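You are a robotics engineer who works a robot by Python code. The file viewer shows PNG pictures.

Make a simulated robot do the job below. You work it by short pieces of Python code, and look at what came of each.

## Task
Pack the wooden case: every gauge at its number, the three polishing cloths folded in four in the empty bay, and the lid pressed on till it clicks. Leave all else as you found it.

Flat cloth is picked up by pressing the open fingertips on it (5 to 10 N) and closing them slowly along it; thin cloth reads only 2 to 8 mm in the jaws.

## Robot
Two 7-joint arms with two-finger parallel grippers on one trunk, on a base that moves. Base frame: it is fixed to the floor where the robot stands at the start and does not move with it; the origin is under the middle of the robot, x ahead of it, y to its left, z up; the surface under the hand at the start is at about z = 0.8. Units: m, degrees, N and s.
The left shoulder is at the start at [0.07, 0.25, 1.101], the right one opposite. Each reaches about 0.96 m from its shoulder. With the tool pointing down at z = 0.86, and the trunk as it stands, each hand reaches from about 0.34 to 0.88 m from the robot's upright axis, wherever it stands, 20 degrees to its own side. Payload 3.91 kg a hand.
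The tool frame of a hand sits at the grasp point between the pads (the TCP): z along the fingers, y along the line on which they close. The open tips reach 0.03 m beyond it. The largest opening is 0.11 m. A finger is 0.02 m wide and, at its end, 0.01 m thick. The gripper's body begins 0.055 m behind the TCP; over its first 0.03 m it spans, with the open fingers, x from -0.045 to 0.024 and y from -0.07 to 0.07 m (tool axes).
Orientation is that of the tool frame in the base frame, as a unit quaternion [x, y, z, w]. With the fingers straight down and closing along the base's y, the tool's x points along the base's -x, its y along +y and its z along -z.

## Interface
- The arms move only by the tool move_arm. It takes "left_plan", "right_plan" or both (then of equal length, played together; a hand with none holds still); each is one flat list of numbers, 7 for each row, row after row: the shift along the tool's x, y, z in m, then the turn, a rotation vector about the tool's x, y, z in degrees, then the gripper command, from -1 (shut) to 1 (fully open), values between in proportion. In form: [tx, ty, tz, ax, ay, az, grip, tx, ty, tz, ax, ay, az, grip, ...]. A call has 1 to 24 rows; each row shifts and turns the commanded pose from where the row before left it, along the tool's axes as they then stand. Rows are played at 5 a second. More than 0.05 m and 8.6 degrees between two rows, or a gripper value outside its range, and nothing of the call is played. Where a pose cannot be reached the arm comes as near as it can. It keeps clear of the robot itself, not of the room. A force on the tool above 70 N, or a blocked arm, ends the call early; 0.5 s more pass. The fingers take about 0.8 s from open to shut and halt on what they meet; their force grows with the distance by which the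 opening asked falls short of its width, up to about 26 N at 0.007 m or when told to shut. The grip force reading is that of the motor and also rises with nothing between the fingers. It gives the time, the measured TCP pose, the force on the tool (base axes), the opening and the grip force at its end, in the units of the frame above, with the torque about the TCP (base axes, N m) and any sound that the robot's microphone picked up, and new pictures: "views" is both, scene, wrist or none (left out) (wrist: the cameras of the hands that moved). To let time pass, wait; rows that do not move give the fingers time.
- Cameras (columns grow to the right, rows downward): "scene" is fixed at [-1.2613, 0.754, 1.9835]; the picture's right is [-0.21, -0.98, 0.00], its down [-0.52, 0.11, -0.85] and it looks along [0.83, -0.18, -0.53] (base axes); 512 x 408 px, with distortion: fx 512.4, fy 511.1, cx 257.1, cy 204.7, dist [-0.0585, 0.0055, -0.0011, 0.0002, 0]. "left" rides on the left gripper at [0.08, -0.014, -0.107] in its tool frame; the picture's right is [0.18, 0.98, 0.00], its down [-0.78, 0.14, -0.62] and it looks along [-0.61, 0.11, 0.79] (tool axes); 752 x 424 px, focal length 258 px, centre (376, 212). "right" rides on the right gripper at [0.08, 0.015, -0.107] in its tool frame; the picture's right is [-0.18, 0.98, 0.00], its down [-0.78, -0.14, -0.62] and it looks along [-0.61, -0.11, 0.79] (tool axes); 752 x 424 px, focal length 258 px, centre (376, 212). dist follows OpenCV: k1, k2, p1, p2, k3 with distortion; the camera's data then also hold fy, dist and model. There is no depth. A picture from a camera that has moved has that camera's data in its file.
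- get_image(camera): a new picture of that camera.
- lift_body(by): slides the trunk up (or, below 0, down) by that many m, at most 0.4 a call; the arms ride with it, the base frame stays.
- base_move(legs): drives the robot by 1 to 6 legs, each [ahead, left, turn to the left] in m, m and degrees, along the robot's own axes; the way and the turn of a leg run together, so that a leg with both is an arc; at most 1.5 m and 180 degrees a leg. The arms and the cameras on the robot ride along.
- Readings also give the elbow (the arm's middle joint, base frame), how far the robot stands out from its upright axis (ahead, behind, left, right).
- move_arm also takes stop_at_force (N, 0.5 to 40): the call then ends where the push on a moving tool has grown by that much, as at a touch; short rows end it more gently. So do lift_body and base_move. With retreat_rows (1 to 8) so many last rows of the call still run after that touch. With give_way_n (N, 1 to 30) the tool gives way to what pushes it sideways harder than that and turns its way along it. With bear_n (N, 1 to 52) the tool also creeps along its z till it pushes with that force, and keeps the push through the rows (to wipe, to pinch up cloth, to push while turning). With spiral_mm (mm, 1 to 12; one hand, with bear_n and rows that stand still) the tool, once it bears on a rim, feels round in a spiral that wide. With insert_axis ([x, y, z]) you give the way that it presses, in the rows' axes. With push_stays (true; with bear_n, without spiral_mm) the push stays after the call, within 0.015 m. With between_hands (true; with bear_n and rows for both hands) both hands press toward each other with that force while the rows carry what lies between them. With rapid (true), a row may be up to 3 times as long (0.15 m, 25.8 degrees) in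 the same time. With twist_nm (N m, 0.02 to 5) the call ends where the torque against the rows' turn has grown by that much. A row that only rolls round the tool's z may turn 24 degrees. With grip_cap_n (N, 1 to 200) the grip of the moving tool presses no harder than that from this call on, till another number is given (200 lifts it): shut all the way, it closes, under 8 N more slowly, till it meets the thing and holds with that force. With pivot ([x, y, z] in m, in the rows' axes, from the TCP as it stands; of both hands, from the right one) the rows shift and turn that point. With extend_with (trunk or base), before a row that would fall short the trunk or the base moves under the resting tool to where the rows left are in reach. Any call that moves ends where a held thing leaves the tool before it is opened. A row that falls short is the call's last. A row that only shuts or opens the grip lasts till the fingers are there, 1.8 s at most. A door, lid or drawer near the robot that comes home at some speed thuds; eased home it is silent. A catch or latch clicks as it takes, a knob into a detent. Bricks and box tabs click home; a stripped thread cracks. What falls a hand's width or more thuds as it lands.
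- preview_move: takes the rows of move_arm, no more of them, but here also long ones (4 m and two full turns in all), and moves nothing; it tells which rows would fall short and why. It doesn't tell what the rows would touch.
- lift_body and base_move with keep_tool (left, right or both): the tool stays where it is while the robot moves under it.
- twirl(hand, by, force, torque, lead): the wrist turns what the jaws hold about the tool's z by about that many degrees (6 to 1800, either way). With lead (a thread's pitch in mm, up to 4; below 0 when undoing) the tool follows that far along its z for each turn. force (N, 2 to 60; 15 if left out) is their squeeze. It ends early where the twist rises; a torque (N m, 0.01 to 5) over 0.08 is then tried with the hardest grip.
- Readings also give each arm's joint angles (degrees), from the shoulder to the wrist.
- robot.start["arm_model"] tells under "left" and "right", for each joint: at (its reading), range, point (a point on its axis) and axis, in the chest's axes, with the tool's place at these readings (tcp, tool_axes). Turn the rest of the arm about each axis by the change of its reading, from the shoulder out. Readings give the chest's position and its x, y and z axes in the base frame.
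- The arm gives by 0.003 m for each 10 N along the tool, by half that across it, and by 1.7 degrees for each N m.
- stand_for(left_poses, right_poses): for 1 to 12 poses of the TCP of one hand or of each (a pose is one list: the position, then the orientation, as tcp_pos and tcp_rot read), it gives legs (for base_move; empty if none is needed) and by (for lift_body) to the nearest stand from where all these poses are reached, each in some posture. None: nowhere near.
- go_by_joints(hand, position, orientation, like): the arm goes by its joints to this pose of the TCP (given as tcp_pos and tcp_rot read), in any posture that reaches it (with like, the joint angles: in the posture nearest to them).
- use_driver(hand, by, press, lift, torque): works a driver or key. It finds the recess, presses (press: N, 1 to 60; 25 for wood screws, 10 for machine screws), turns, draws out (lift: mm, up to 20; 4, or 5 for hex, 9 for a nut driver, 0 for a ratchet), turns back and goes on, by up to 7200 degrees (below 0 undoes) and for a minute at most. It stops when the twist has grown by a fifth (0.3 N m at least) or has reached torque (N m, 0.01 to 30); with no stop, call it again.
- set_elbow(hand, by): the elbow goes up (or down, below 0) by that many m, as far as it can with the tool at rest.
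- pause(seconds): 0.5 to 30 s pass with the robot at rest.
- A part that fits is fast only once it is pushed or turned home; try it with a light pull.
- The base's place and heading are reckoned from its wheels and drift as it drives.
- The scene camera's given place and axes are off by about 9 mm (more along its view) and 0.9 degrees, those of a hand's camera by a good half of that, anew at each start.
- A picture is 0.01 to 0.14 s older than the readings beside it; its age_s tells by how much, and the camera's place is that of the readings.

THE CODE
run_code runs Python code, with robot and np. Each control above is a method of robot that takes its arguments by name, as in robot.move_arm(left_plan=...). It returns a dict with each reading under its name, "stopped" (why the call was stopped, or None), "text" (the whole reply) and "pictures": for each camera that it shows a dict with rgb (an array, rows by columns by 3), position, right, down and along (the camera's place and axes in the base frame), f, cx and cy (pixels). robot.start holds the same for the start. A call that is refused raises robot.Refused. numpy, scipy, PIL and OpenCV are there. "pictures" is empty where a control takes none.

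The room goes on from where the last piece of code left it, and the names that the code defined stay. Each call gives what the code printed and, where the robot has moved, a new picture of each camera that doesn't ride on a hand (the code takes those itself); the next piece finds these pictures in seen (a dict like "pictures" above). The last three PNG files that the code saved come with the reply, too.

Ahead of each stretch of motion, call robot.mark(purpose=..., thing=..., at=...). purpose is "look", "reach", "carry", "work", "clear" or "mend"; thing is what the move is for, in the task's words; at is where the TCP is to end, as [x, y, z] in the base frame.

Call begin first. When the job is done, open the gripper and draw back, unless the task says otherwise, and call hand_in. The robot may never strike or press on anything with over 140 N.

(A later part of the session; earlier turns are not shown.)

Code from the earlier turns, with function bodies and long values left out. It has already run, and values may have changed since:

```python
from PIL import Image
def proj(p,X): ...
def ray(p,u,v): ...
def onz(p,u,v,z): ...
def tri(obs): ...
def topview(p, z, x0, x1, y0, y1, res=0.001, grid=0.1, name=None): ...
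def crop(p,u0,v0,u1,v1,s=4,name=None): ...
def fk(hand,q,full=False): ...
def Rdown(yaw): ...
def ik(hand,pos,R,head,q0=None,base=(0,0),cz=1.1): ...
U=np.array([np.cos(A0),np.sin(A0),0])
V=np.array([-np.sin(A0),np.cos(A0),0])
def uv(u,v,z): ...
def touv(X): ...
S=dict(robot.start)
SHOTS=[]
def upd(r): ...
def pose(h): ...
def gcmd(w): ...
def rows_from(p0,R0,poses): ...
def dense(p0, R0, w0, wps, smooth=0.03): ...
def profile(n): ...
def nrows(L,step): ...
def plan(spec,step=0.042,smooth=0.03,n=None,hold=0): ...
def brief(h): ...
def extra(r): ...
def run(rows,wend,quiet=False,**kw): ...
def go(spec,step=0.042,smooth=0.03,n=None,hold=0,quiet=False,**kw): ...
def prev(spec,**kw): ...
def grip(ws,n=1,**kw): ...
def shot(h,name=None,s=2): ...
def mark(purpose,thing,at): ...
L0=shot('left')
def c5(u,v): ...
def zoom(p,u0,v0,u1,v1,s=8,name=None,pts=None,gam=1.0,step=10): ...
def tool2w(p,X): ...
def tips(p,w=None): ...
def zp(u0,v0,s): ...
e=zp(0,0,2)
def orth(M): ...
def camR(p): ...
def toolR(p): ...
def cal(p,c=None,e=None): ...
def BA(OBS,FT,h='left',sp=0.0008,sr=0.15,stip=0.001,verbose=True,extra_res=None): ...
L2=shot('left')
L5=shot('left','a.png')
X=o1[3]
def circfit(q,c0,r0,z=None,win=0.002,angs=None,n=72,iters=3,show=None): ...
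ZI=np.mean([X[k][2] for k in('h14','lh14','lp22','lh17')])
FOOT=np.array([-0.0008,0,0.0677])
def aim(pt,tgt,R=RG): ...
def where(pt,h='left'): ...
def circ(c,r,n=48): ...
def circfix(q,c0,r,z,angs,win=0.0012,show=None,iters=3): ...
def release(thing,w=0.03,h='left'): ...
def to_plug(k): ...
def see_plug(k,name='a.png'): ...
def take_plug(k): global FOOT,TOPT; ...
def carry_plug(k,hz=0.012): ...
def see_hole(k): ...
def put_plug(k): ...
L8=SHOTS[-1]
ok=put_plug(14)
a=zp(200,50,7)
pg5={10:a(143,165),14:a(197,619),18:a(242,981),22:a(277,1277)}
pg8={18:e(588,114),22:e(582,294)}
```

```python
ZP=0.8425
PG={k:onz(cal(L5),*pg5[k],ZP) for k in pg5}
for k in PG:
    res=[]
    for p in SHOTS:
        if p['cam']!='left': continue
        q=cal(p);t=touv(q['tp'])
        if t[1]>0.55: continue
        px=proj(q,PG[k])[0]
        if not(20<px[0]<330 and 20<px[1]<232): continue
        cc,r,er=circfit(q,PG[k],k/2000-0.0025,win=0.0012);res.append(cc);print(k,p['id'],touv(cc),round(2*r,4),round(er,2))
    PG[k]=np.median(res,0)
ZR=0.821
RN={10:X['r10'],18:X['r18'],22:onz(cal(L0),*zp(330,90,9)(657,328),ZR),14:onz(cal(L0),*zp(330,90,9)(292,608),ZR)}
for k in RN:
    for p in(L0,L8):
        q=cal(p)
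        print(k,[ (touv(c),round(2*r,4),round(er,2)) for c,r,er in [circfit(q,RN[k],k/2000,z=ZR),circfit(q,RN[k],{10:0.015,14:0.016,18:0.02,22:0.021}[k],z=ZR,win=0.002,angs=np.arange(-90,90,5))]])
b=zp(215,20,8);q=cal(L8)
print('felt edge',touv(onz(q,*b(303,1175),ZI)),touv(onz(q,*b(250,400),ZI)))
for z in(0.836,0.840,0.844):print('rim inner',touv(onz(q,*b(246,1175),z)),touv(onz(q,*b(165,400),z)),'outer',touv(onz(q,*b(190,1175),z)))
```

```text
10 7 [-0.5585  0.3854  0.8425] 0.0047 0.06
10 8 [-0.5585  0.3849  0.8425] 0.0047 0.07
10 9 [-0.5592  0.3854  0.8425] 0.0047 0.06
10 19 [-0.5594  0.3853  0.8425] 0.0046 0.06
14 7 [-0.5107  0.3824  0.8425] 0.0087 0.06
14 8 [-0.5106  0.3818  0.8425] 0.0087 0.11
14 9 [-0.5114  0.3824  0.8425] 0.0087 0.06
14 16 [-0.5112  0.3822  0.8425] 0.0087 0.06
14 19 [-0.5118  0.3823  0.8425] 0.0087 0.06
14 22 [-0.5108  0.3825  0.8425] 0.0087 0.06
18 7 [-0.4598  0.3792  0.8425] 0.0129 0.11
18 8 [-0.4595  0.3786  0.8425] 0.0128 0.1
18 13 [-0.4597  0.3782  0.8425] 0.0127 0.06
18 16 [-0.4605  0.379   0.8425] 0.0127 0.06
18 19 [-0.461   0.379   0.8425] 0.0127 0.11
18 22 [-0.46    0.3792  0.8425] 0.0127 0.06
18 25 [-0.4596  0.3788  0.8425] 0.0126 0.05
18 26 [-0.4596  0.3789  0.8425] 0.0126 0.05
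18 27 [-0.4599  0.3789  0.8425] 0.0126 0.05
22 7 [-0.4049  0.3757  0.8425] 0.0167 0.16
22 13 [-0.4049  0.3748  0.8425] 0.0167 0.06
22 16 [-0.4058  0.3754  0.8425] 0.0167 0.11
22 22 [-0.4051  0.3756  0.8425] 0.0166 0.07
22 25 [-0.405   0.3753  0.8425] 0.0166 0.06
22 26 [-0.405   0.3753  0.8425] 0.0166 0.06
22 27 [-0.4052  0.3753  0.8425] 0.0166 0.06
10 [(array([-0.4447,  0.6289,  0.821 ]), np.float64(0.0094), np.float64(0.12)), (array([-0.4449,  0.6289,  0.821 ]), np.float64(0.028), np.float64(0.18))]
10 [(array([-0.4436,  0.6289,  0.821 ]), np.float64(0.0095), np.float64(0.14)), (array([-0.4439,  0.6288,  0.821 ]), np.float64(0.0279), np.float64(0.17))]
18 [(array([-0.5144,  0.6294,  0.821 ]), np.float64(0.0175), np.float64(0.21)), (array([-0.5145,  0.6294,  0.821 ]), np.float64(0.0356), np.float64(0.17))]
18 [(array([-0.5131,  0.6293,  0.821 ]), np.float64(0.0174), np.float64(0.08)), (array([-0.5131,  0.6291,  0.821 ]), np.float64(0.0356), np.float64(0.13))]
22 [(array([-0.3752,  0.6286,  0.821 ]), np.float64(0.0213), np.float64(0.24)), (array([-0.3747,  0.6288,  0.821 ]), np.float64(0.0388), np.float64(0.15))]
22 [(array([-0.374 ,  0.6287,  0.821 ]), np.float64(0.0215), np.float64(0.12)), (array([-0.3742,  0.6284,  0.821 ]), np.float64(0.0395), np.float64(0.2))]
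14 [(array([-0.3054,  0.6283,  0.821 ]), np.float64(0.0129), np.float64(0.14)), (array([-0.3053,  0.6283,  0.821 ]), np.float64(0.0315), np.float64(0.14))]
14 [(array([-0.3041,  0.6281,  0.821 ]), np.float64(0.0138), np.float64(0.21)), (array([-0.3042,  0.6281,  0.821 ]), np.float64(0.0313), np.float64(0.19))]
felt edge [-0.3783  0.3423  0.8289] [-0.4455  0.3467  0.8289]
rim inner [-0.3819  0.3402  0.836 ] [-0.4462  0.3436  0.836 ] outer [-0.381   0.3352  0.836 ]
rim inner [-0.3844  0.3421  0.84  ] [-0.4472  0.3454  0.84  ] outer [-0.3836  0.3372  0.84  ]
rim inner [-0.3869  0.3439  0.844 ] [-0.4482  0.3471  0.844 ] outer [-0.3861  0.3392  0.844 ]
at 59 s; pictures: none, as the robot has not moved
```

```python
RR=Rdown(46.4)
RN={10:uv(-0.4447,0.6293,ZR),18:uv(-0.5144,0.6297,ZR),22:uv(-0.375,0.629,ZR),14:uv(-0.3052,0.6286,ZR)}
OD={k:(k+18)/1000 for k in RN}
def to_ring(k):
    p,R=pose('left');t=RN[k].copy();t[2]=0.872
    mark('reach','ring gauge %d'%k,[t[0],t[1],0.838])
    d=t-p;d[2]=0;d/=np.linalg.norm(d)
    go({'left':[(np.r_[p[:2],0.92],R),(np.r_[(t-0.02*d)[:2],0.92],RR,OD[k]+0.016),(t,RR)]},smooth=0.02,hold=1)
def see_ring(k,name='a.png'):
    p=shot('left');q=cal(p);sh=[]
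    c1,r1,e1=circfit(q,RN[k],k/2000,z=ZR,win=0.0025,show=sh)
    c2,e2=circfix(q,c1,OD[k]/2,ZR,np.arange(0,360,5),win=0.001,show=sh)
    print('bore',touv(c1),2*r1,e1,'outer',touv(c2),e2,'before',touv(RN[k]))
    RN[k]=(c1+c2)/2
    zoom(p,300,90,450,220,7,name,sh,gam=0.7)
if ok:
    release('plug gauge 14');to_ring(10);see_ring(10);shot('left','b.png')
```

```text
> left joints allow a turn about the tool's z of: [290.0, -90.0]
left t=63.7 xyz [0.0643 0.7688 0.8725] uv [-0.4449  0.6303  0.8725] yaw 46.7 zax [-0.005  0.007 -1.   ] open 0.045 gf 0.0 F [0.0, 0.0, 0.1] T [0.0, 0.0, -0.01] q [114.5, 44.2, 94.3, 101.9, 76.6, 65.4, 84.0] stopped: None
bore [-0.4444  0.6298  0.821 ] 0.009401305370354515 0.12116592498584175 outer [-0.4443  0.6295  0.821 ] 0.16403431845789107 before [-0.4447  0.6293  0.821 ]
at 64 s; pictures: scene, a.png, b.png
```

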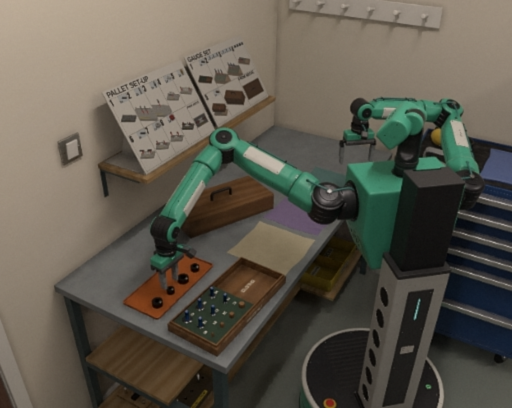

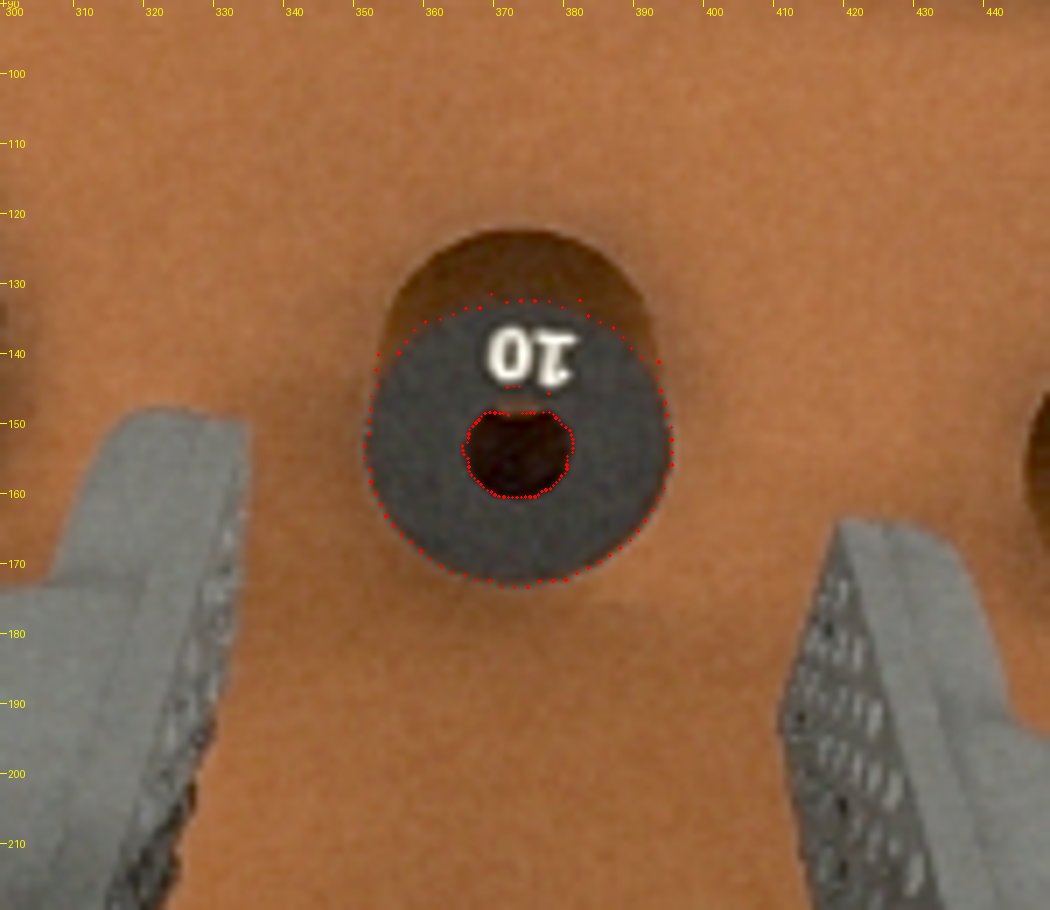

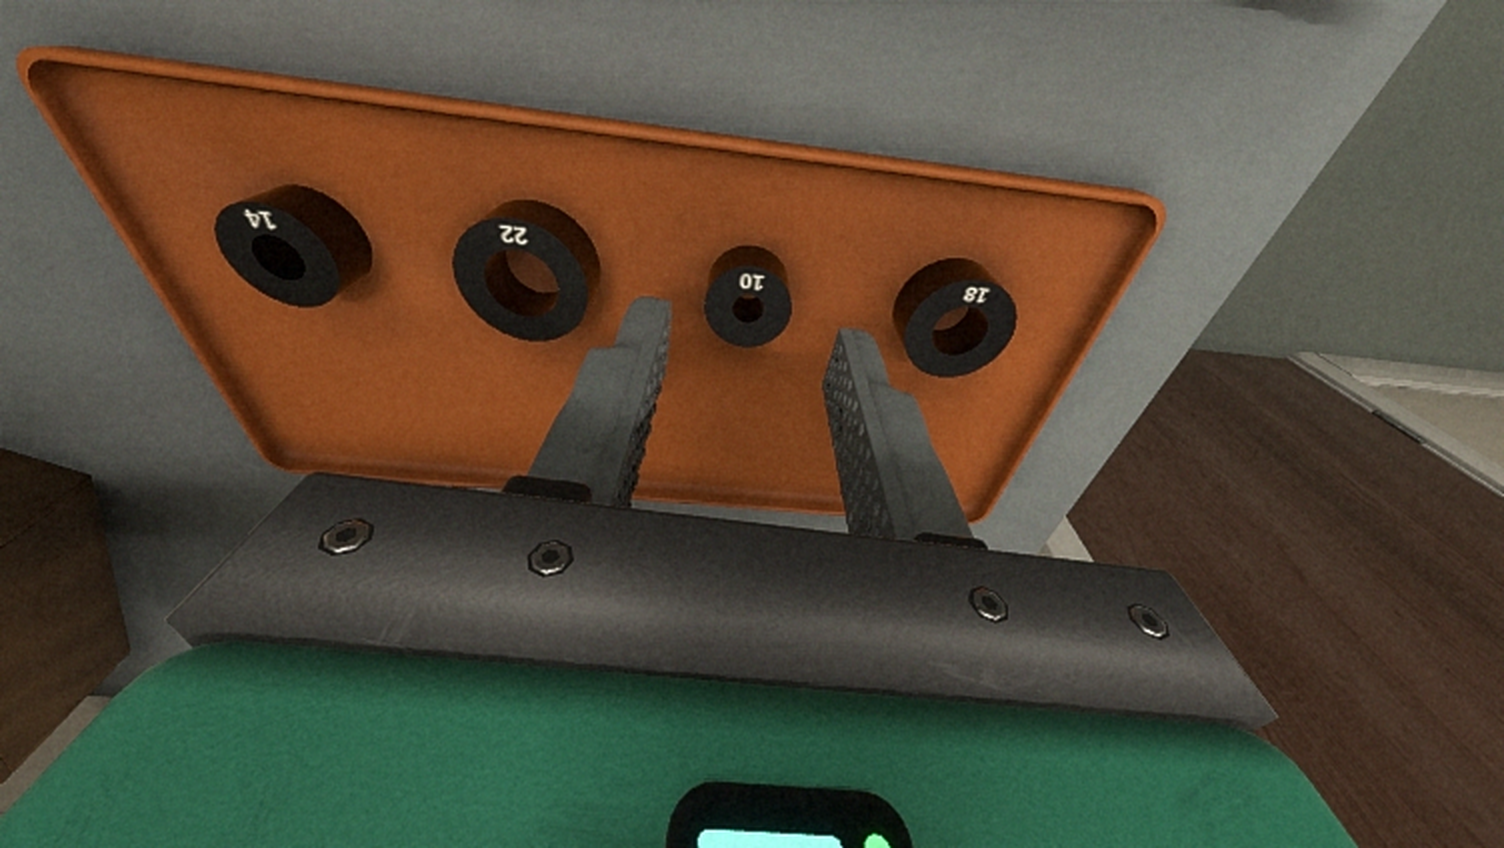

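```python
def take_ring(k):
    global FOOT
    t=RN[k].copy();t[2]=0.838
    go({'left':[(t,RR,OD[k]+0.014)]},step=0.02,hold=1,quiet=True)
    grip({'left':0.0})
    p=shot('left');q=cal(p);sh=[]
    c2,e2=circfix(q,RN[k],OD[k]/2,ZR,np.r_[50:125:4,230:305:4],win=0.0015,show=sh)
    c1,e1=circfix(q,c2,k/2000,ZR,np.r_[-20:200:5],win=0.0012,show=sh)
    a1=q['tR'].T@(np.r_[c1[:2],0.803]-q['tp']);a2=q['tR'].T@(np.r_[c2[:2],0.803]-q['tp'])
    FOOT=(a1+a2)/2;FOOT[1]*=0.5
    print('bore',a1,e1,'outer',a2,e2,'hover',q['tR'].T@(np.r_[RN[k][:2],0.803]-q['tp']))
    zoom(p,310,110,440,240,7,'b.png',sh,gam=0.7)
def carry_ring(k,hz=0.010):
    p,_=pose('left');t=aim(FOOT,PG[k]+[0,0,hz],RR)
    mark('carry','ring gauge %d'%k,aim(FOOT,np.r_[PG[k][:2],ZI],RR))
    go({'left':[(np.r_[p[:2],0.92],RR),(np.r_[t[:2],0.92],RR),(t,RR)]},smooth=0.02,hold=1)
def see_peg(k):
    p=shot('left');q=cal(p);sh=[];ds=[]
    for j in PG:
        if j>k:
            cc,r,er=circfit(q,PG[j],j/2000-0.0027,win=0.0018,show=sh);print(j,touv(cc-PG[j])*1000,round(2*r,4),round(er,2));ds.append(cc-PG[j])
    print('peg',touv(PG[k]),'foot',touv(where(FOOT)))
    zoom(p,130,60,480,260,4,'a.png',np.r_[np.array(sh).reshape(-1,2),proj(q,circ(PG[k],k/2000-0.0027,24))],gam=0.7,step=20)
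    return ds
take_ring(10)
assert abs(S['left_opening']-OD[10])<0.003
carry_ring(10);ds=see_peg(10)
```

```text
> left_mean force: [0.03, 0.2, 0.18]
   > right_mean force: [0.19, -0.06, 0.09]
   > left joints allow a turn about the tool's z of: [290.0, -90.0]
left t=65.5 xyz [0.0643 0.7675 0.8376] uv [-0.4441  0.6293  0.8376] yaw 46.1 zax [ 0.001 -0.002 -1.   ] open 0.0272 gf 26.0 F [0.2, 0.3, 0.1] T [-0.04, 0.03, 0.0] q [113.2, 46.3, 99.1, 101.2, 78.2, 62.0, 82.7] stopped: None
bore [-0.0005 -0.      0.0346] 0.1121279195968588 outer [-0.0006  0.0001  0.0346] 0.20547499541521452 hover [-0.0003  0.0003  0.0346]
   > left joints allow a turn about the tool's z of: [220.0, -120.0]
left t=68.2 xyz [-0.1808  0.6534  0.8872] uv [-0.5585  0.3843  0.8872] yaw 46.7 zax [ 0.002  0.001 -1.   ] open 0.0272 gf 25.7 F [0.3, 0.4, -0.3] T [-0.06, 0.04, 0.0] q [127.7, 68.1, 68.4, 110.0, 82.0, 72.9, 47.1] stopped: None
14 [-0.0099  0.8126  0.    ] 0.0087 0.06
18 [-0.4233  1.0072  0.    ] 0.0126 0.07
22 [-0.4227  1.2213  0.    ] 0.0166 0.07
peg [-0.559   0.3853  0.8425] foot [-0.5585  0.3849  0.8526]
at 68 s; pictures: scene, b.png, a.png
```

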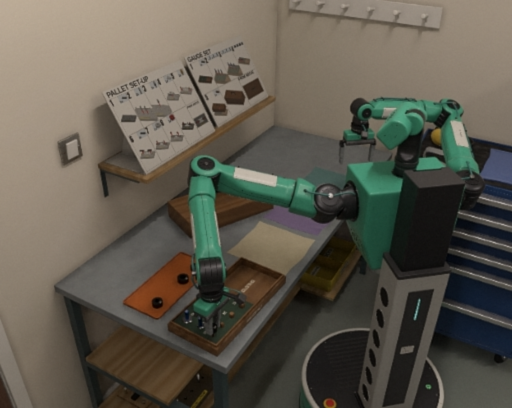

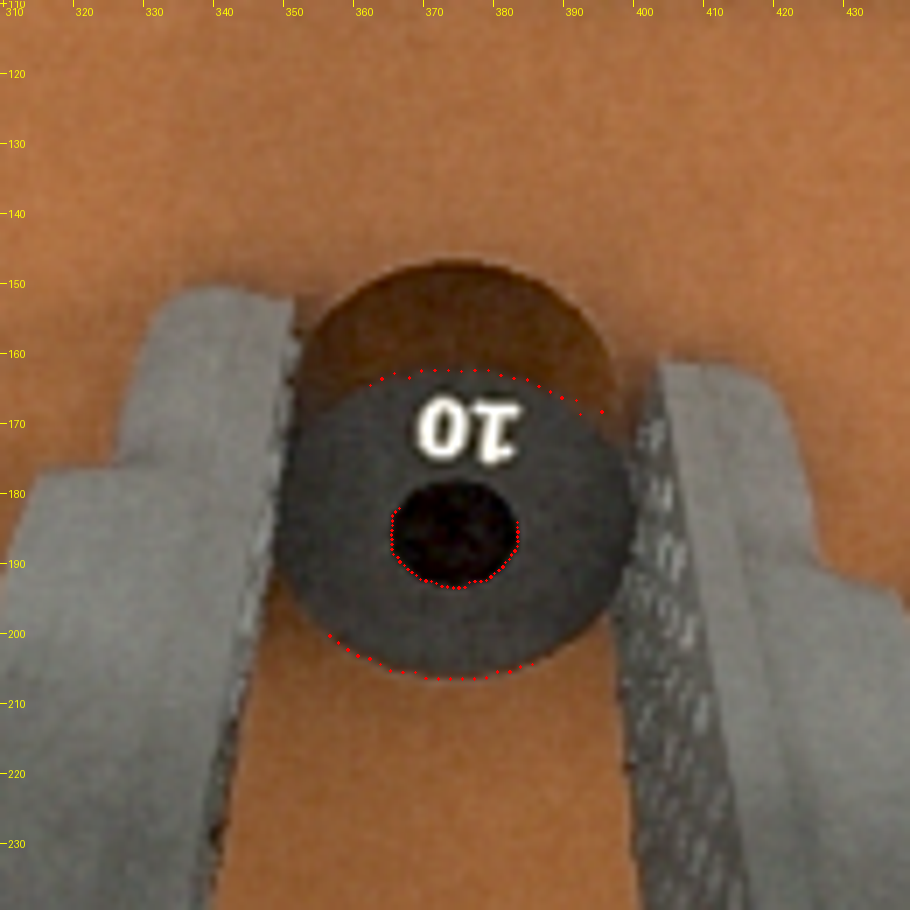

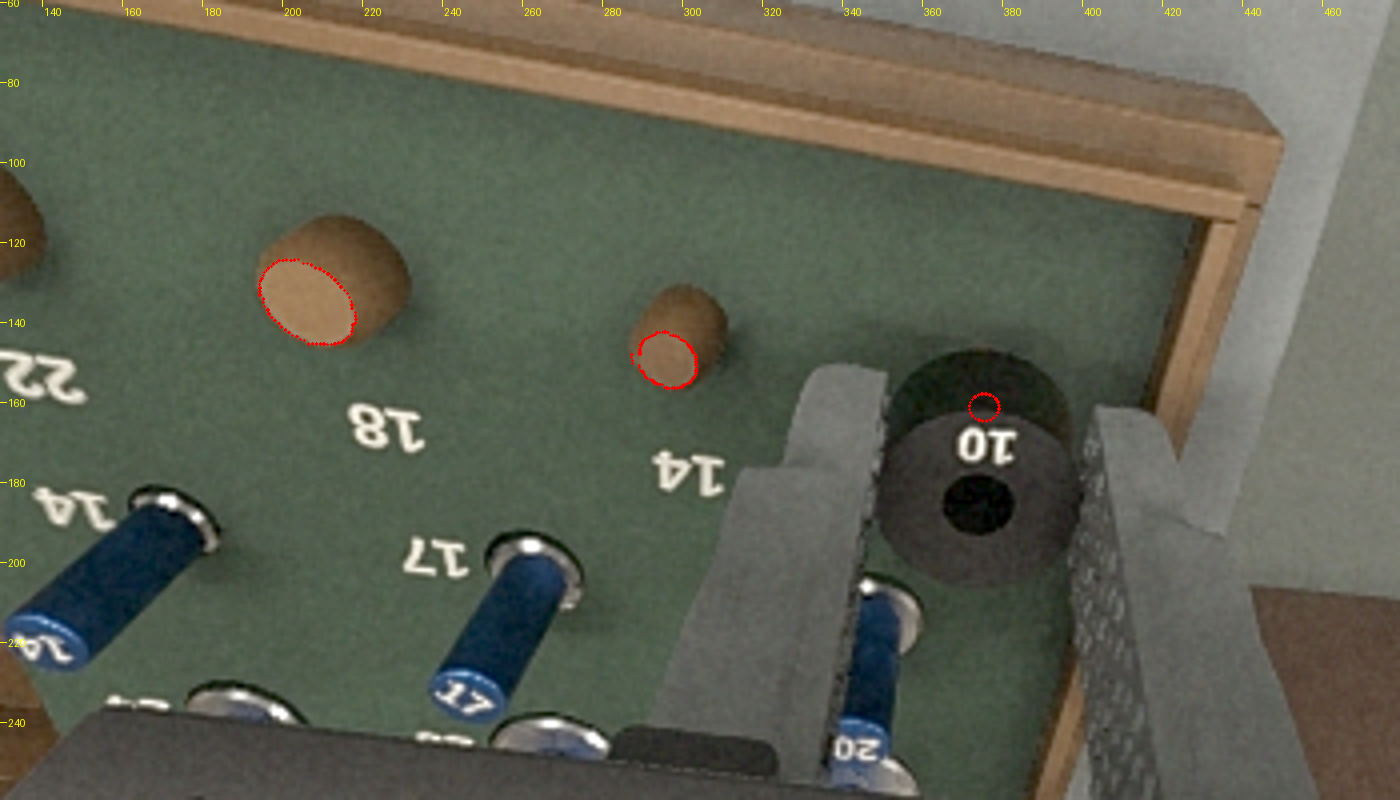

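```python
L10=SHOTS[-1];q=cal(L10);a=zp(130,60,4)
w=onz(q,*a(1162,400),0.842);print('wall',touv(w),touv(w-PG[10]))
def put_ring(k,d):
    R=pose('left')[1];t=PG[k]+d
    r=go({'left':[(aim(FOOT,t+[0,0,0.004],R),R),(aim(FOOT,np.r_[t[:2],ZI-0.004],R),R)]},step=0.005,smooth=0.002,stop_at_force=5)
    f=where(FOOT);print('foot',touv(f));return f[2]<ZI+0.002
if touv(PG[10]-w)[0]>0.027:
    ok=put_ring(10,0.0006*V)
    zoom(shot('left'),300,110,460,240,7,'a.png',gam=0.7)
```

```text
wall [-0.586   0.3812  0.842 ] [-0.027  -0.0041 -0.0005]
at 68 s; pictures: none, as the robot has not moved
```

```python
def ontool(q,u,v,x=0.01):
    o,d=ray(q,u,v);o=q['tR'].T@(o-q['tp']);d=q['tR'].T@d;return o+d*(x-o[0])/d[0]
q=cal(SHOTS[L10['id']-1]);b=zp(310,110,7)
for xy in[(665,362),(750,373),(785,410),(803,480),(815,565),(900,605),(292,300),(180,290),(145,335),(118,465),(40,472)]: print(xy,ontool(q,*b(*xy)))
```

```text
(665, 362) [0.01   0.0148 0.0289]
(750, 373) [0.01   0.0217 0.0293]
(785, 410) [0.01   0.0238 0.024 ]
(803, 480) [0.01   0.0237 0.0135]
(815, 565) [0.01   0.0228 0.0022]
(900, 605) [ 0.01    0.028  -0.0012]
(292, 300) [ 0.01   -0.0145  0.0293]
(180, 290) [ 0.01   -0.0229  0.0279]
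(145, 335) [ 0.01   -0.0244  0.0199]
(118, 465) [ 0.01   -0.0236  0.0017]
(40, 472) [ 0.01   -0.0282 -0.0005]
at 68 s; pictures: none, as the robot has not moved
```

```python
ok=put_ring(10,0.0006*V)
zoom(shot('left'),300,110,460,240,7,'a.png',gam=0.7)
```

```text
> left joints allow a turn about the tool's z of: [220.0, -120.0]
   > stopped in row 8 (left hand): the force on the tool changed by as much as was asked; the commanded pose now lies on the row's line, as far along as the tool got
left t=70.4 xyz [-0.1812  0.6548  0.8637] uv [-0.5597  0.3851  0.8637] yaw 46.7 zax [ 0.002  0.001 -1.   ] open 0.0272 gf 26.1 F [-0.3, 0.4, -0.3] T [-0.06, -0.02, -0.01] q [128.4, 69.2, 70.9, 109.4, 83.3, 69.8, 46.9] stopped: stopped in row 8 (left hand): the force on the tool changed by as much as was asked; the commanded pose now lies on the row's line, as far along as the tool got
foot [-0.5597  0.3857  0.8291]
at 70 s; pictures: scene, a.png
```

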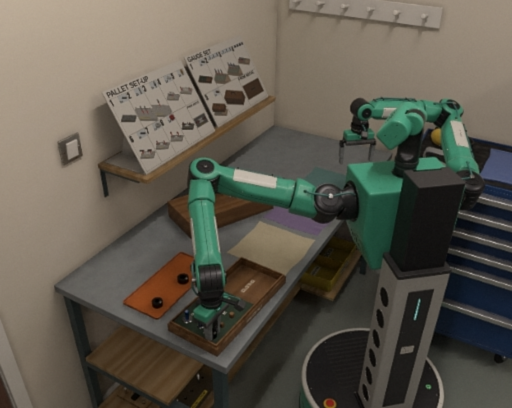

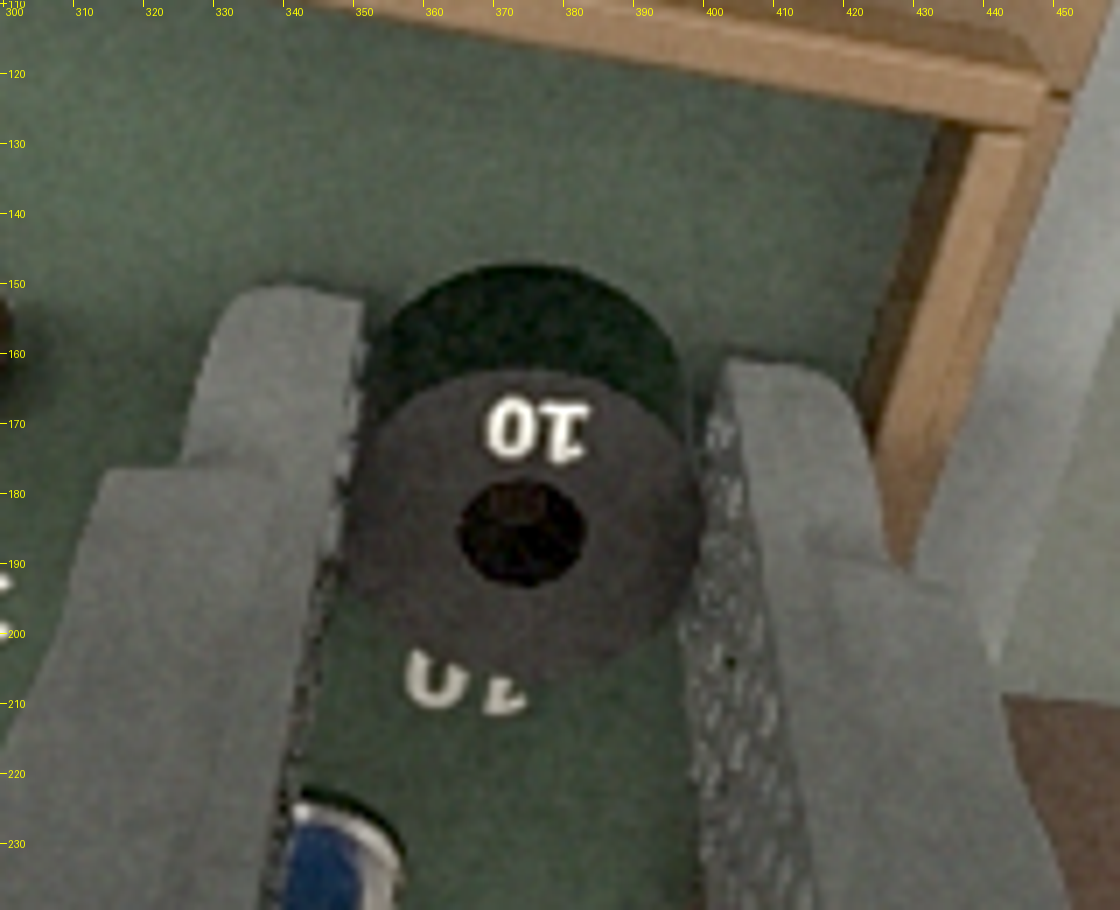

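```python
release('ring gauge 10',0.032);print(S['left_opening'],S['left_grip_force'],S['left_wrist_force'])
assert S['left_grip_force']<3
to_ring(14);see_ring(14)
```

```text
0.032 0.1 [0.3, 0.2, 0.2]
   > left joints allow a turn about the tool's z of: [320.0, -80.0]
left t=74.3 xyz [0.1704 0.6768 0.8709] uv [-0.3045  0.628   0.8709] yaw 46.2 zax [-0.001  0.002 -1.   ] open 0.0492 gf 0.0 F [-0.1, -0.1, -0.1] T [0.01, 0.0, 0.0] q [111.5, 25.1, 101.1, 116.9, 80.8, 63.5, 88.2] stopped: None
bore [-0.3049  0.6275  0.821 ] 0.013429566022664676 0.15023651347302358 outer [-0.3048  0.6274  0.821 ] 0.17293601406401932 before [-0.3052  0.6286  0.821 ]
at 74 s; pictures: scene, a.png
```

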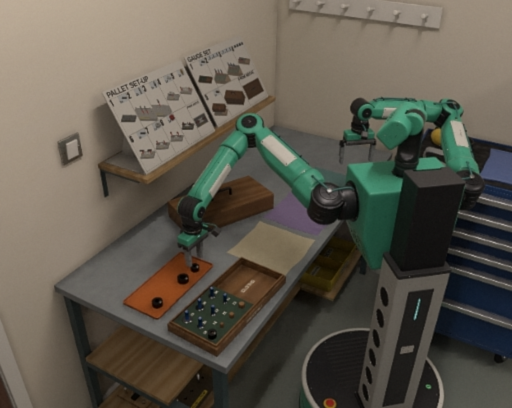

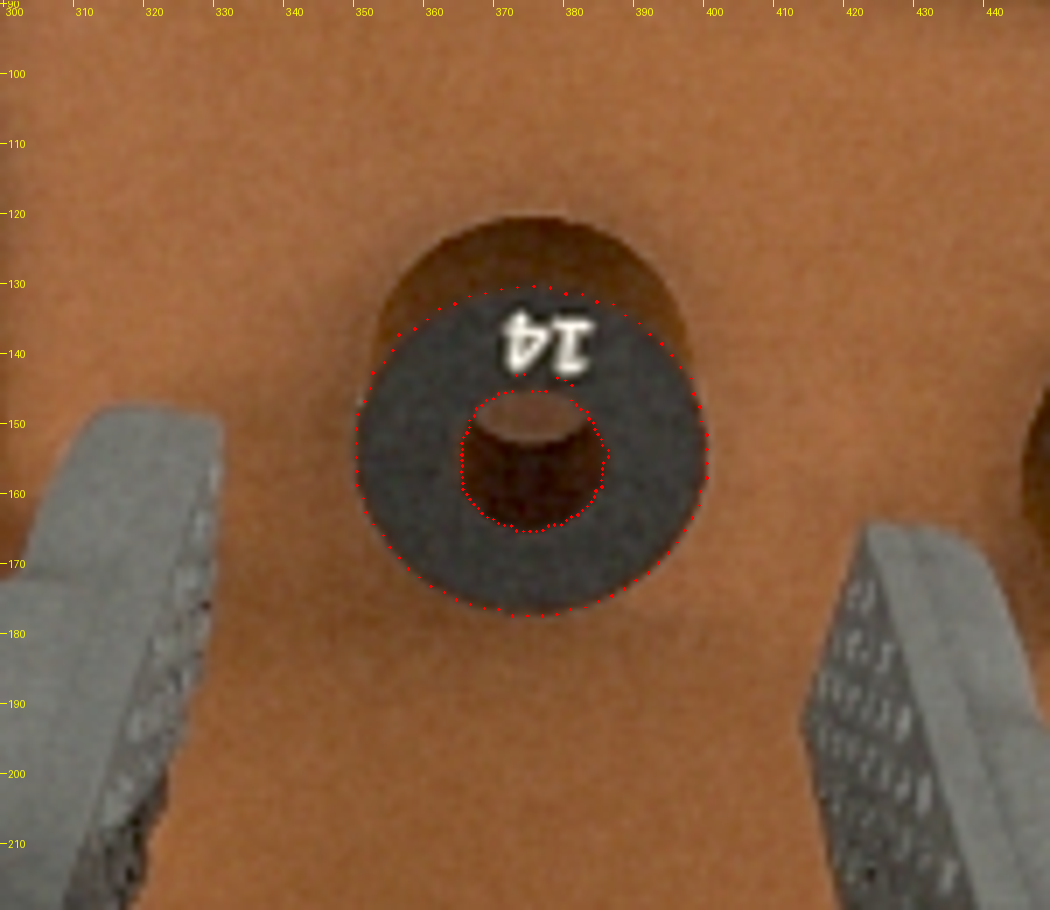

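```python
take_ring(14)
assert abs(S['left_opening']-OD[14])<0.003
carry_ring(14);ds=see_peg(14)
```

```text
> left_mean force: [0.2, 0.25, 0.31]
   > right_mean force: [0.03, -0.06, -0.07]
   > left joints allow a turn about the tool's z of: [330.0, -80.0]
left t=76.3 xyz [0.1702 0.6768 0.8377] uv [-0.3047  0.6279  0.8377] yaw 46.8 zax [-0.005  0.002 -1.   ] open 0.0312 gf 26.0 F [0.3, 0.4, 0.0] T [-0.06, 0.05, 0.0] q [109.2, 26.9, 105.7, 116.3, 84.4, 60.6, 87.4] stopped: None
bore [-0.001  -0.      0.0347] 0.08738650516069718 outer [-0.0011 -0.      0.0347] 0.18356442992484212 hover [ 0.0004 -0.      0.0347]
   > left joints allow a turn about the tool's z of: [220.0, -120.0]
left t=79.4 xyz [-0.147   0.6211  0.8863] uv [-0.5118  0.3813  0.8863] yaw 46.2 zax [ 0.003 -0.001 -1.   ] open 0.0312 gf 25.3 F [0.0, 0.3, -0.5] T [-0.05, 0.01, -0.01] q [128.1, 62.7, 70.5, 118.2, 82.2, 69.2, 43.7] stopped: None
18 [-1.0008  0.2013  0.    ] 0.0127 0.07
22 [-0.9831  0.3553  0.    ] 0.0166 0.07
peg [-0.5111  0.3823  0.8425] foot [-0.5117  0.3824  0.8516]
at 79 s; pictures: scene, b.png, a.png
```

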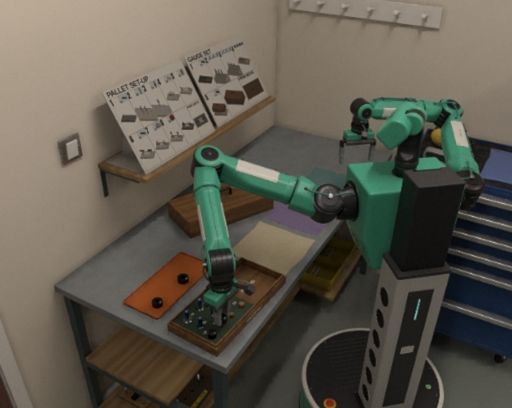

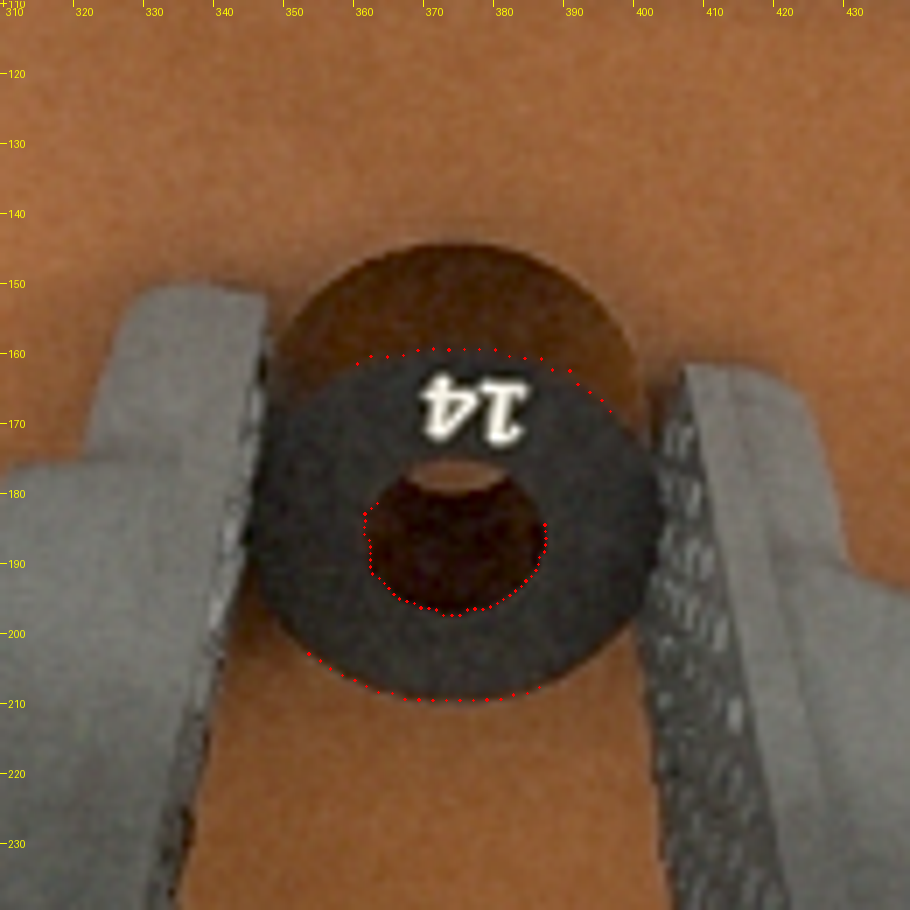

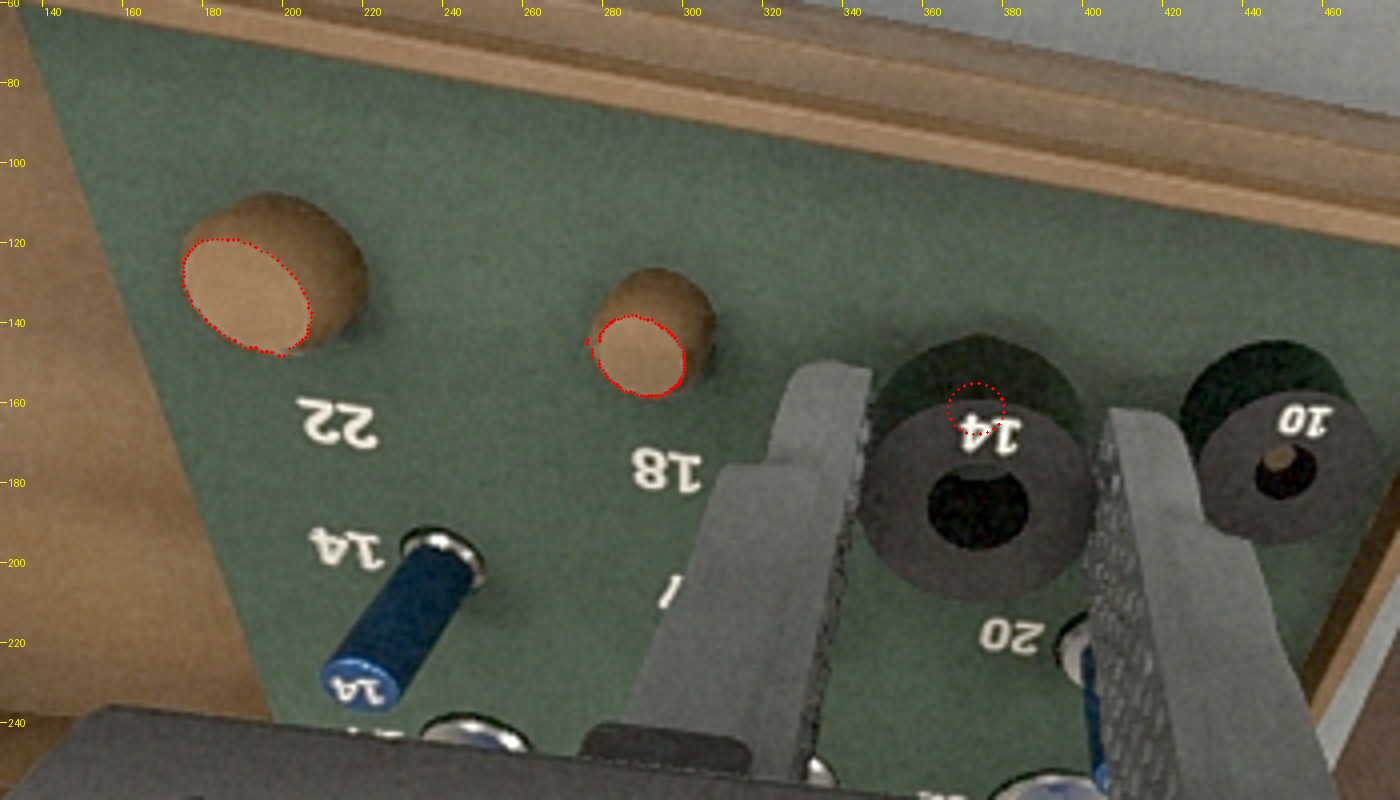

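```python
if put_ring(14,-0.0007*U+0.0002*V):
    zoom(shot('left'),300,110,460,240,5,'b.png',gam=0.7)
    release('ring gauge 14',OD[14]+0.006);assert S['left_grip_force']<3
    to_ring(18);see_ring(18)
```

```text
> left joints allow a turn about the tool's z of: [210.0, -130.0]
   > stopped in row 8 (left hand): the force on the tool changed by as much as was asked; the commanded pose now lies on the row's line, as far along as the tool got
left t=81.6 xyz [-0.1474  0.6216  0.8635] uv [-0.5125  0.3814  0.8635] yaw 46.2 zax [ 0.003 -0.001 -1.   ] open 0.0312 gf 25.8 F [0.6, -0.1, -0.5] T [-0.01, 0.04, -0.01] q [128.9, 64.0, 73.2, 117.8, 84.1, 66.2, 43.1] stopped: stopped in row 8 (left hand): the force on the tool changed by as much as was asked; the commanded pose now lies on the row's line, as far along as the tool got
foot [-0.5123  0.3825  0.8288]
   > left joints allow a turn about the tool's z of: [280.0, -90.0]
left t=84.5 xyz [0.0109 0.8133 0.8724] uv [-0.5144  0.63    0.8724] yaw 46.3 zax [-0.003  0.001 -1.   ] open 0.0502 gf 0.1 F [0.3, 0.3, 0.3] T [-0.06, 0.04, -0.01] q [118.3, 53.6, 90.2, 91.7, 73.0, 66.8, 84.6] stopped: None
bore [-0.5144  0.6303  0.821 ] 0.01738047054200291 0.13074085764310567 outer [-0.5143  0.6301  0.821 ] 0.19331390367446444 before [-0.5144  0.6297  0.821 ]
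at 85 s; pictures: scene, b.png, a.png
```

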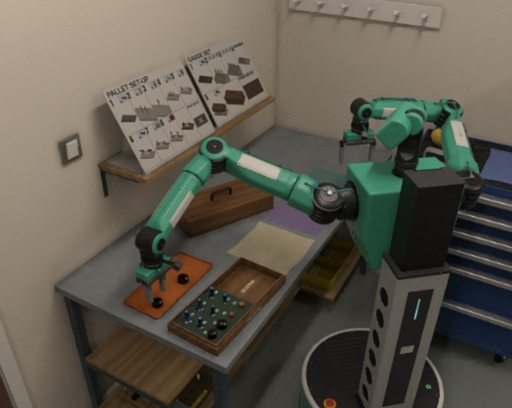

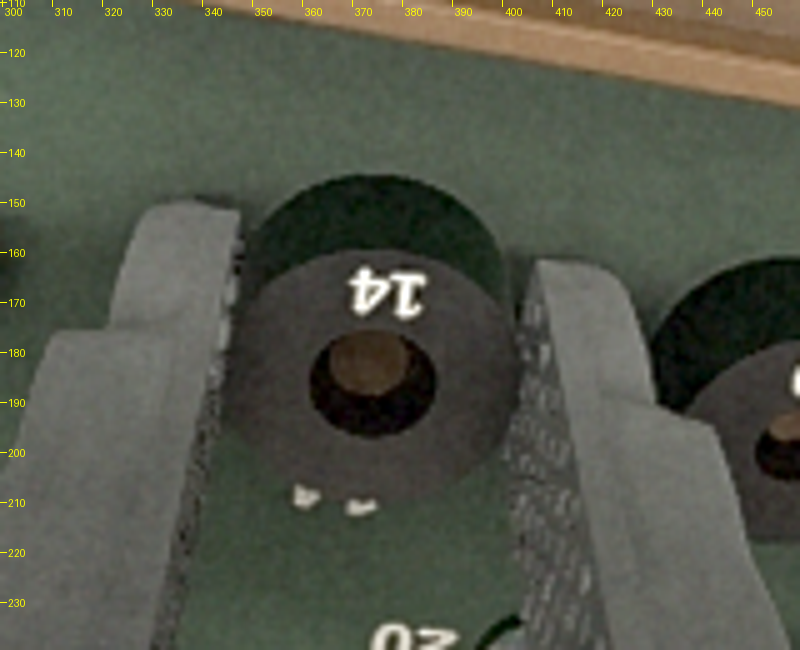

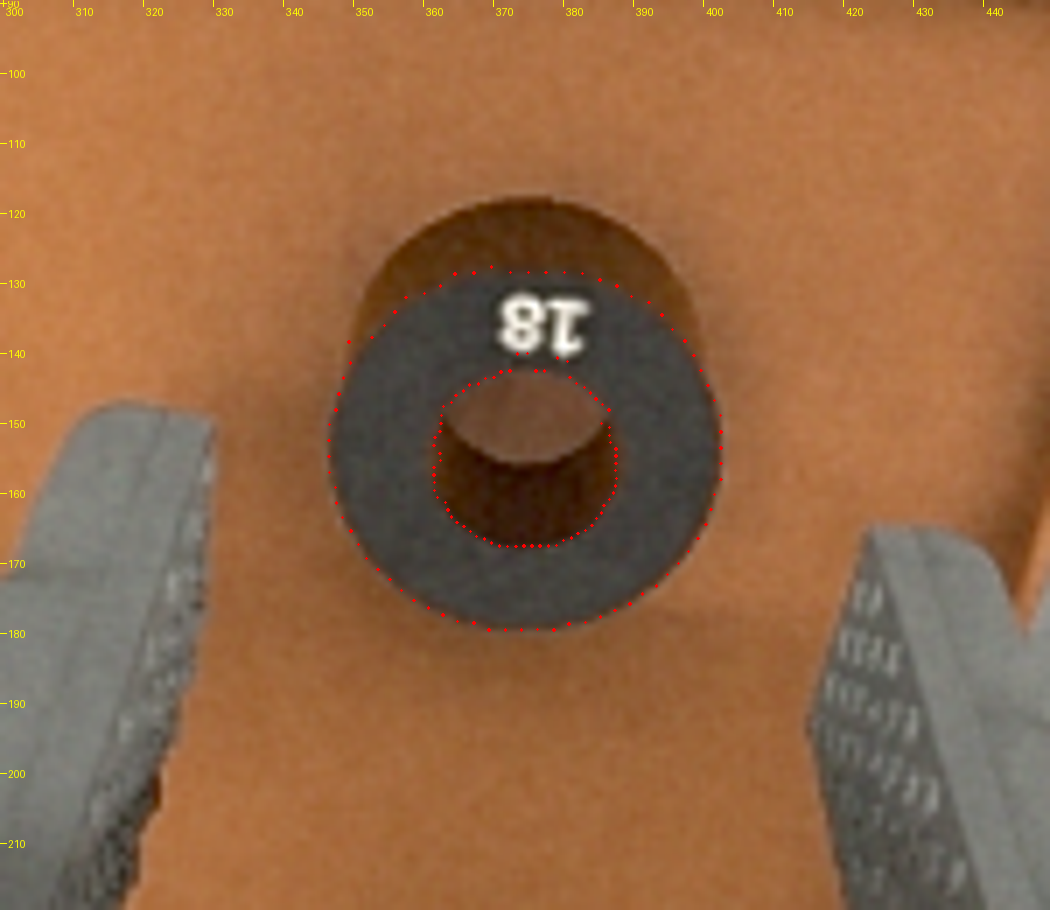

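```python
take_ring(18)
assert abs(S['left_opening']-OD[18])<0.003
carry_ring(18);ds=see_peg(18)
```

```text
> left_mean force: [0.25, 0.24, 0.29]
   > right_mean force: [0.09, 0.17, 0.05]
   > left joints allow a turn about the tool's z of: [280.0, -90.0]
left t=86.2 xyz [0.011  0.8135 0.8377] uv [-0.5145  0.6302  0.8377] yaw 46.8 zax [ 0.005 -0.002 -1.   ] open 0.0352 gf 26.1 F [0.7, 0.1, 0.5] T [-0.03, 0.02, -0.01] q [117.3, 55.8, 94.9, 90.8, 73.8, 63.2, 84.8] stopped: None
bore [ 0.0005 -0.0001  0.0347] 0.05141158056978731 outer [ 0.0004 -0.0001  0.0347] 0.25955436740530446 hover [0.0002 0.     0.0347]
   > left joints allow a turn about the tool's z of: [210.0, -130.0]
left t=88.8 xyz [-0.1091  0.5859  0.8861] uv [-0.4602  0.3787  0.8861] yaw 46.2 zax [-0.001  0.002 -1.   ] open 0.0352 gf 26.1 F [0.0, 0.3, -0.5] T [-0.05, 0.01, -0.01] q [127.0, 57.0, 73.8, 126.9, 83.6, 66.1, 40.8] stopped: None
22 [-0.6886  0.4254  0.    ] 0.0167 0.09
peg [-0.4599  0.379   0.8425] foot [-0.4602  0.3783  0.8514]
at 89 s; pictures: scene, b.png, a.png
```

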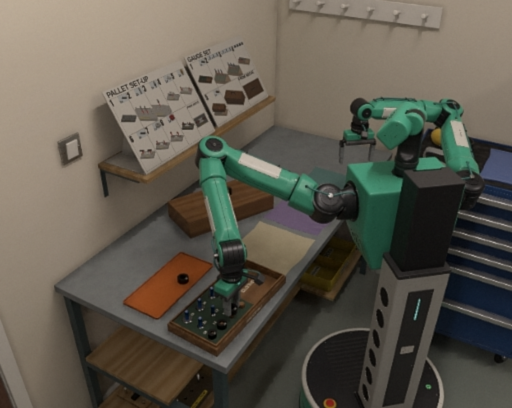

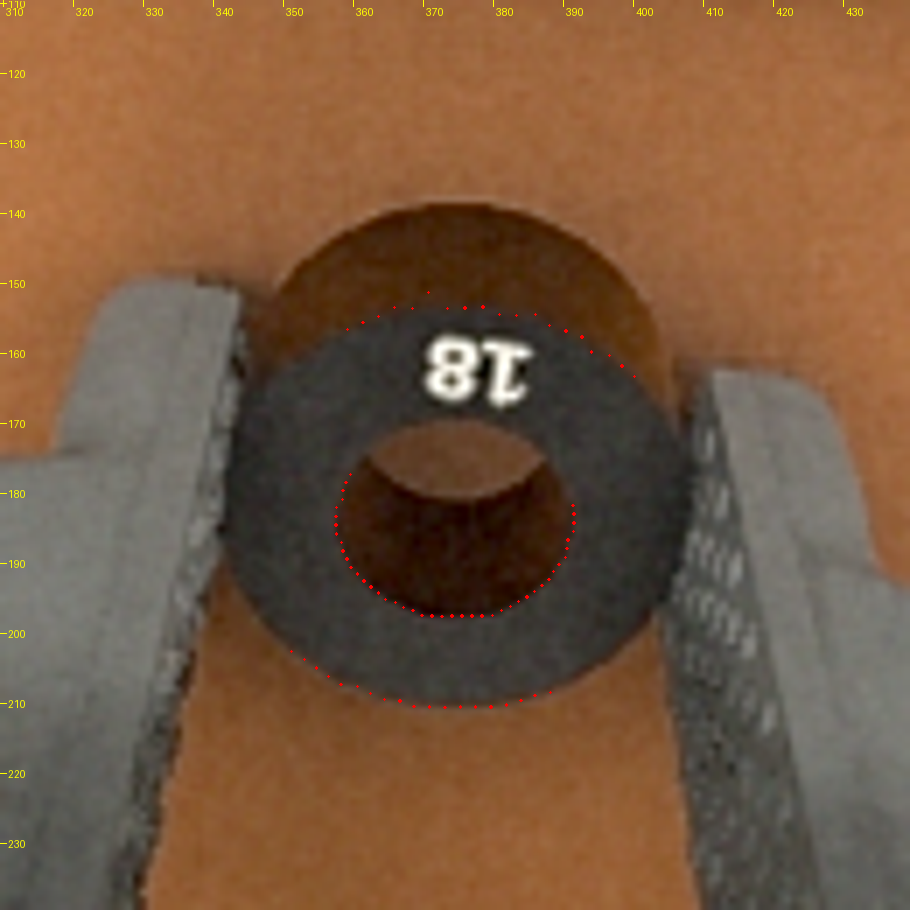

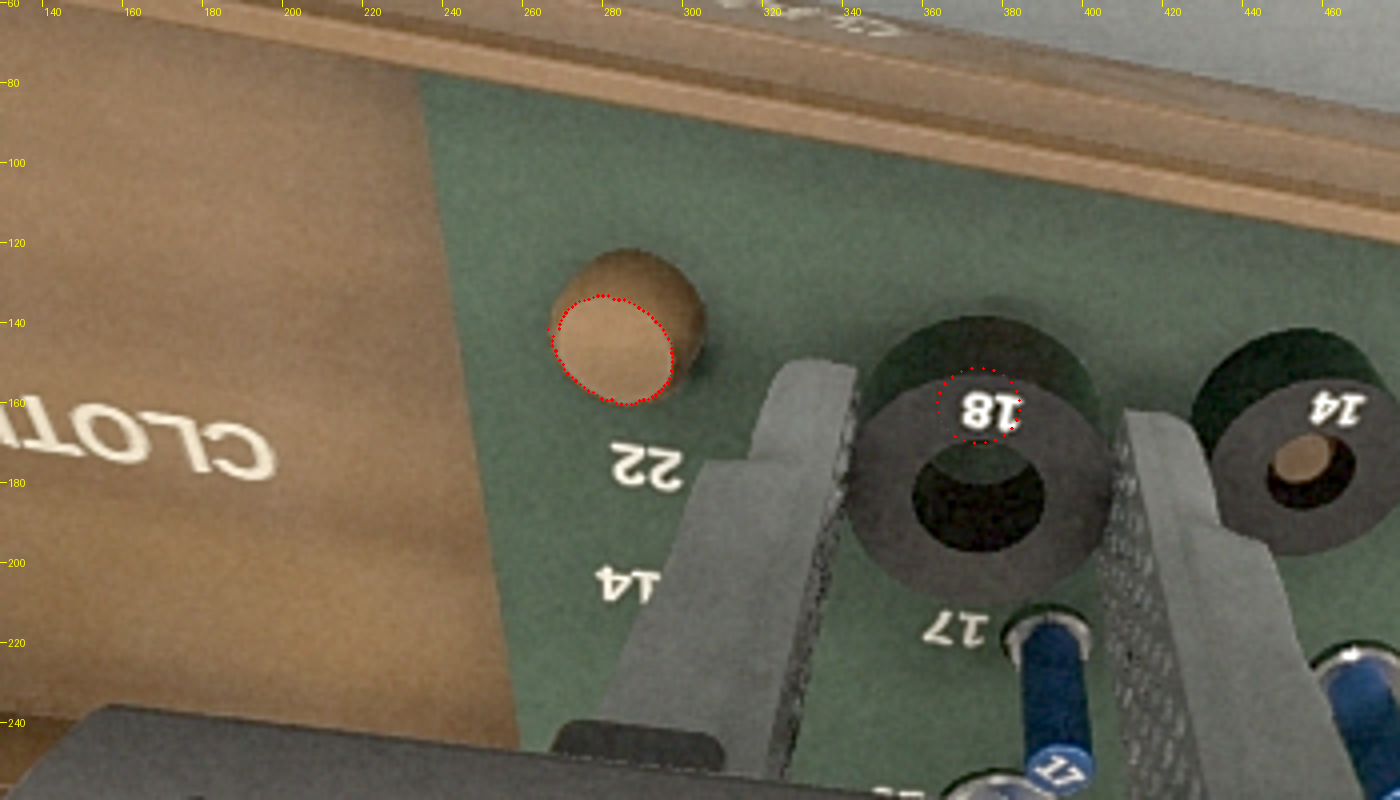

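```python
d22=ds[0]
if put_ring(18,-0.0005*U+0.0003*V):
    zoom(shot('left'),300,110,460,240,5,'b.png',gam=0.7)
    release('ring gauge 18',OD[18]+0.006);assert S['left_grip_force']<3
    to_ring(22);see_ring(22)
```

```text
> left joints allow a turn about the tool's z of: [210.0, -130.0]
   > stopped in row 8 (left hand): the force on the tool changed by as much as was asked; the commanded pose now lies on the row's line, as far along as the tool got
left t=90.9 xyz [-0.1086  0.5866  0.8644] uv [-0.4603  0.3796  0.8644] yaw 46.3 zax [-0.001  0.002 -1.   ] open 0.0352 gf 26.3 F [-1.0, 0.5, -0.1] T [-0.06, 0.06, -0.01] q [127.7, 58.4, 76.7, 126.6, 86.0, 63.3, 39.9] stopped: stopped in row 8 (left hand): the force on the tool changed by as much as was asked; the commanded pose now lies on the row's line, as far along as the tool got
foot [-0.4603  0.3792  0.8297]
   > left joints allow a turn about the tool's z of: [300.0, -80.0]
left t=94.1 xyz [0.1175 0.7227 0.8723] uv [-0.3745  0.6291  0.8723] yaw 46.4 zax [ 0.004  0.002 -1.   ] open 0.0542 gf 0.1 F [0.1, 0.0, 0.1] T [-0.02, 0.01, 0.0] q [113.4, 35.0, 97.6, 110.2, 78.5, 64.2, 85.1] stopped: None
bore [-0.3742  0.6286  0.821 ] 0.021582440425785665 0.1884249037041215 outer [-0.3742  0.6284  0.821 ] 0.2238678840466475 before [-0.375  0.629  0.821]
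at 94 s; pictures: scene, b.png, a.png
```

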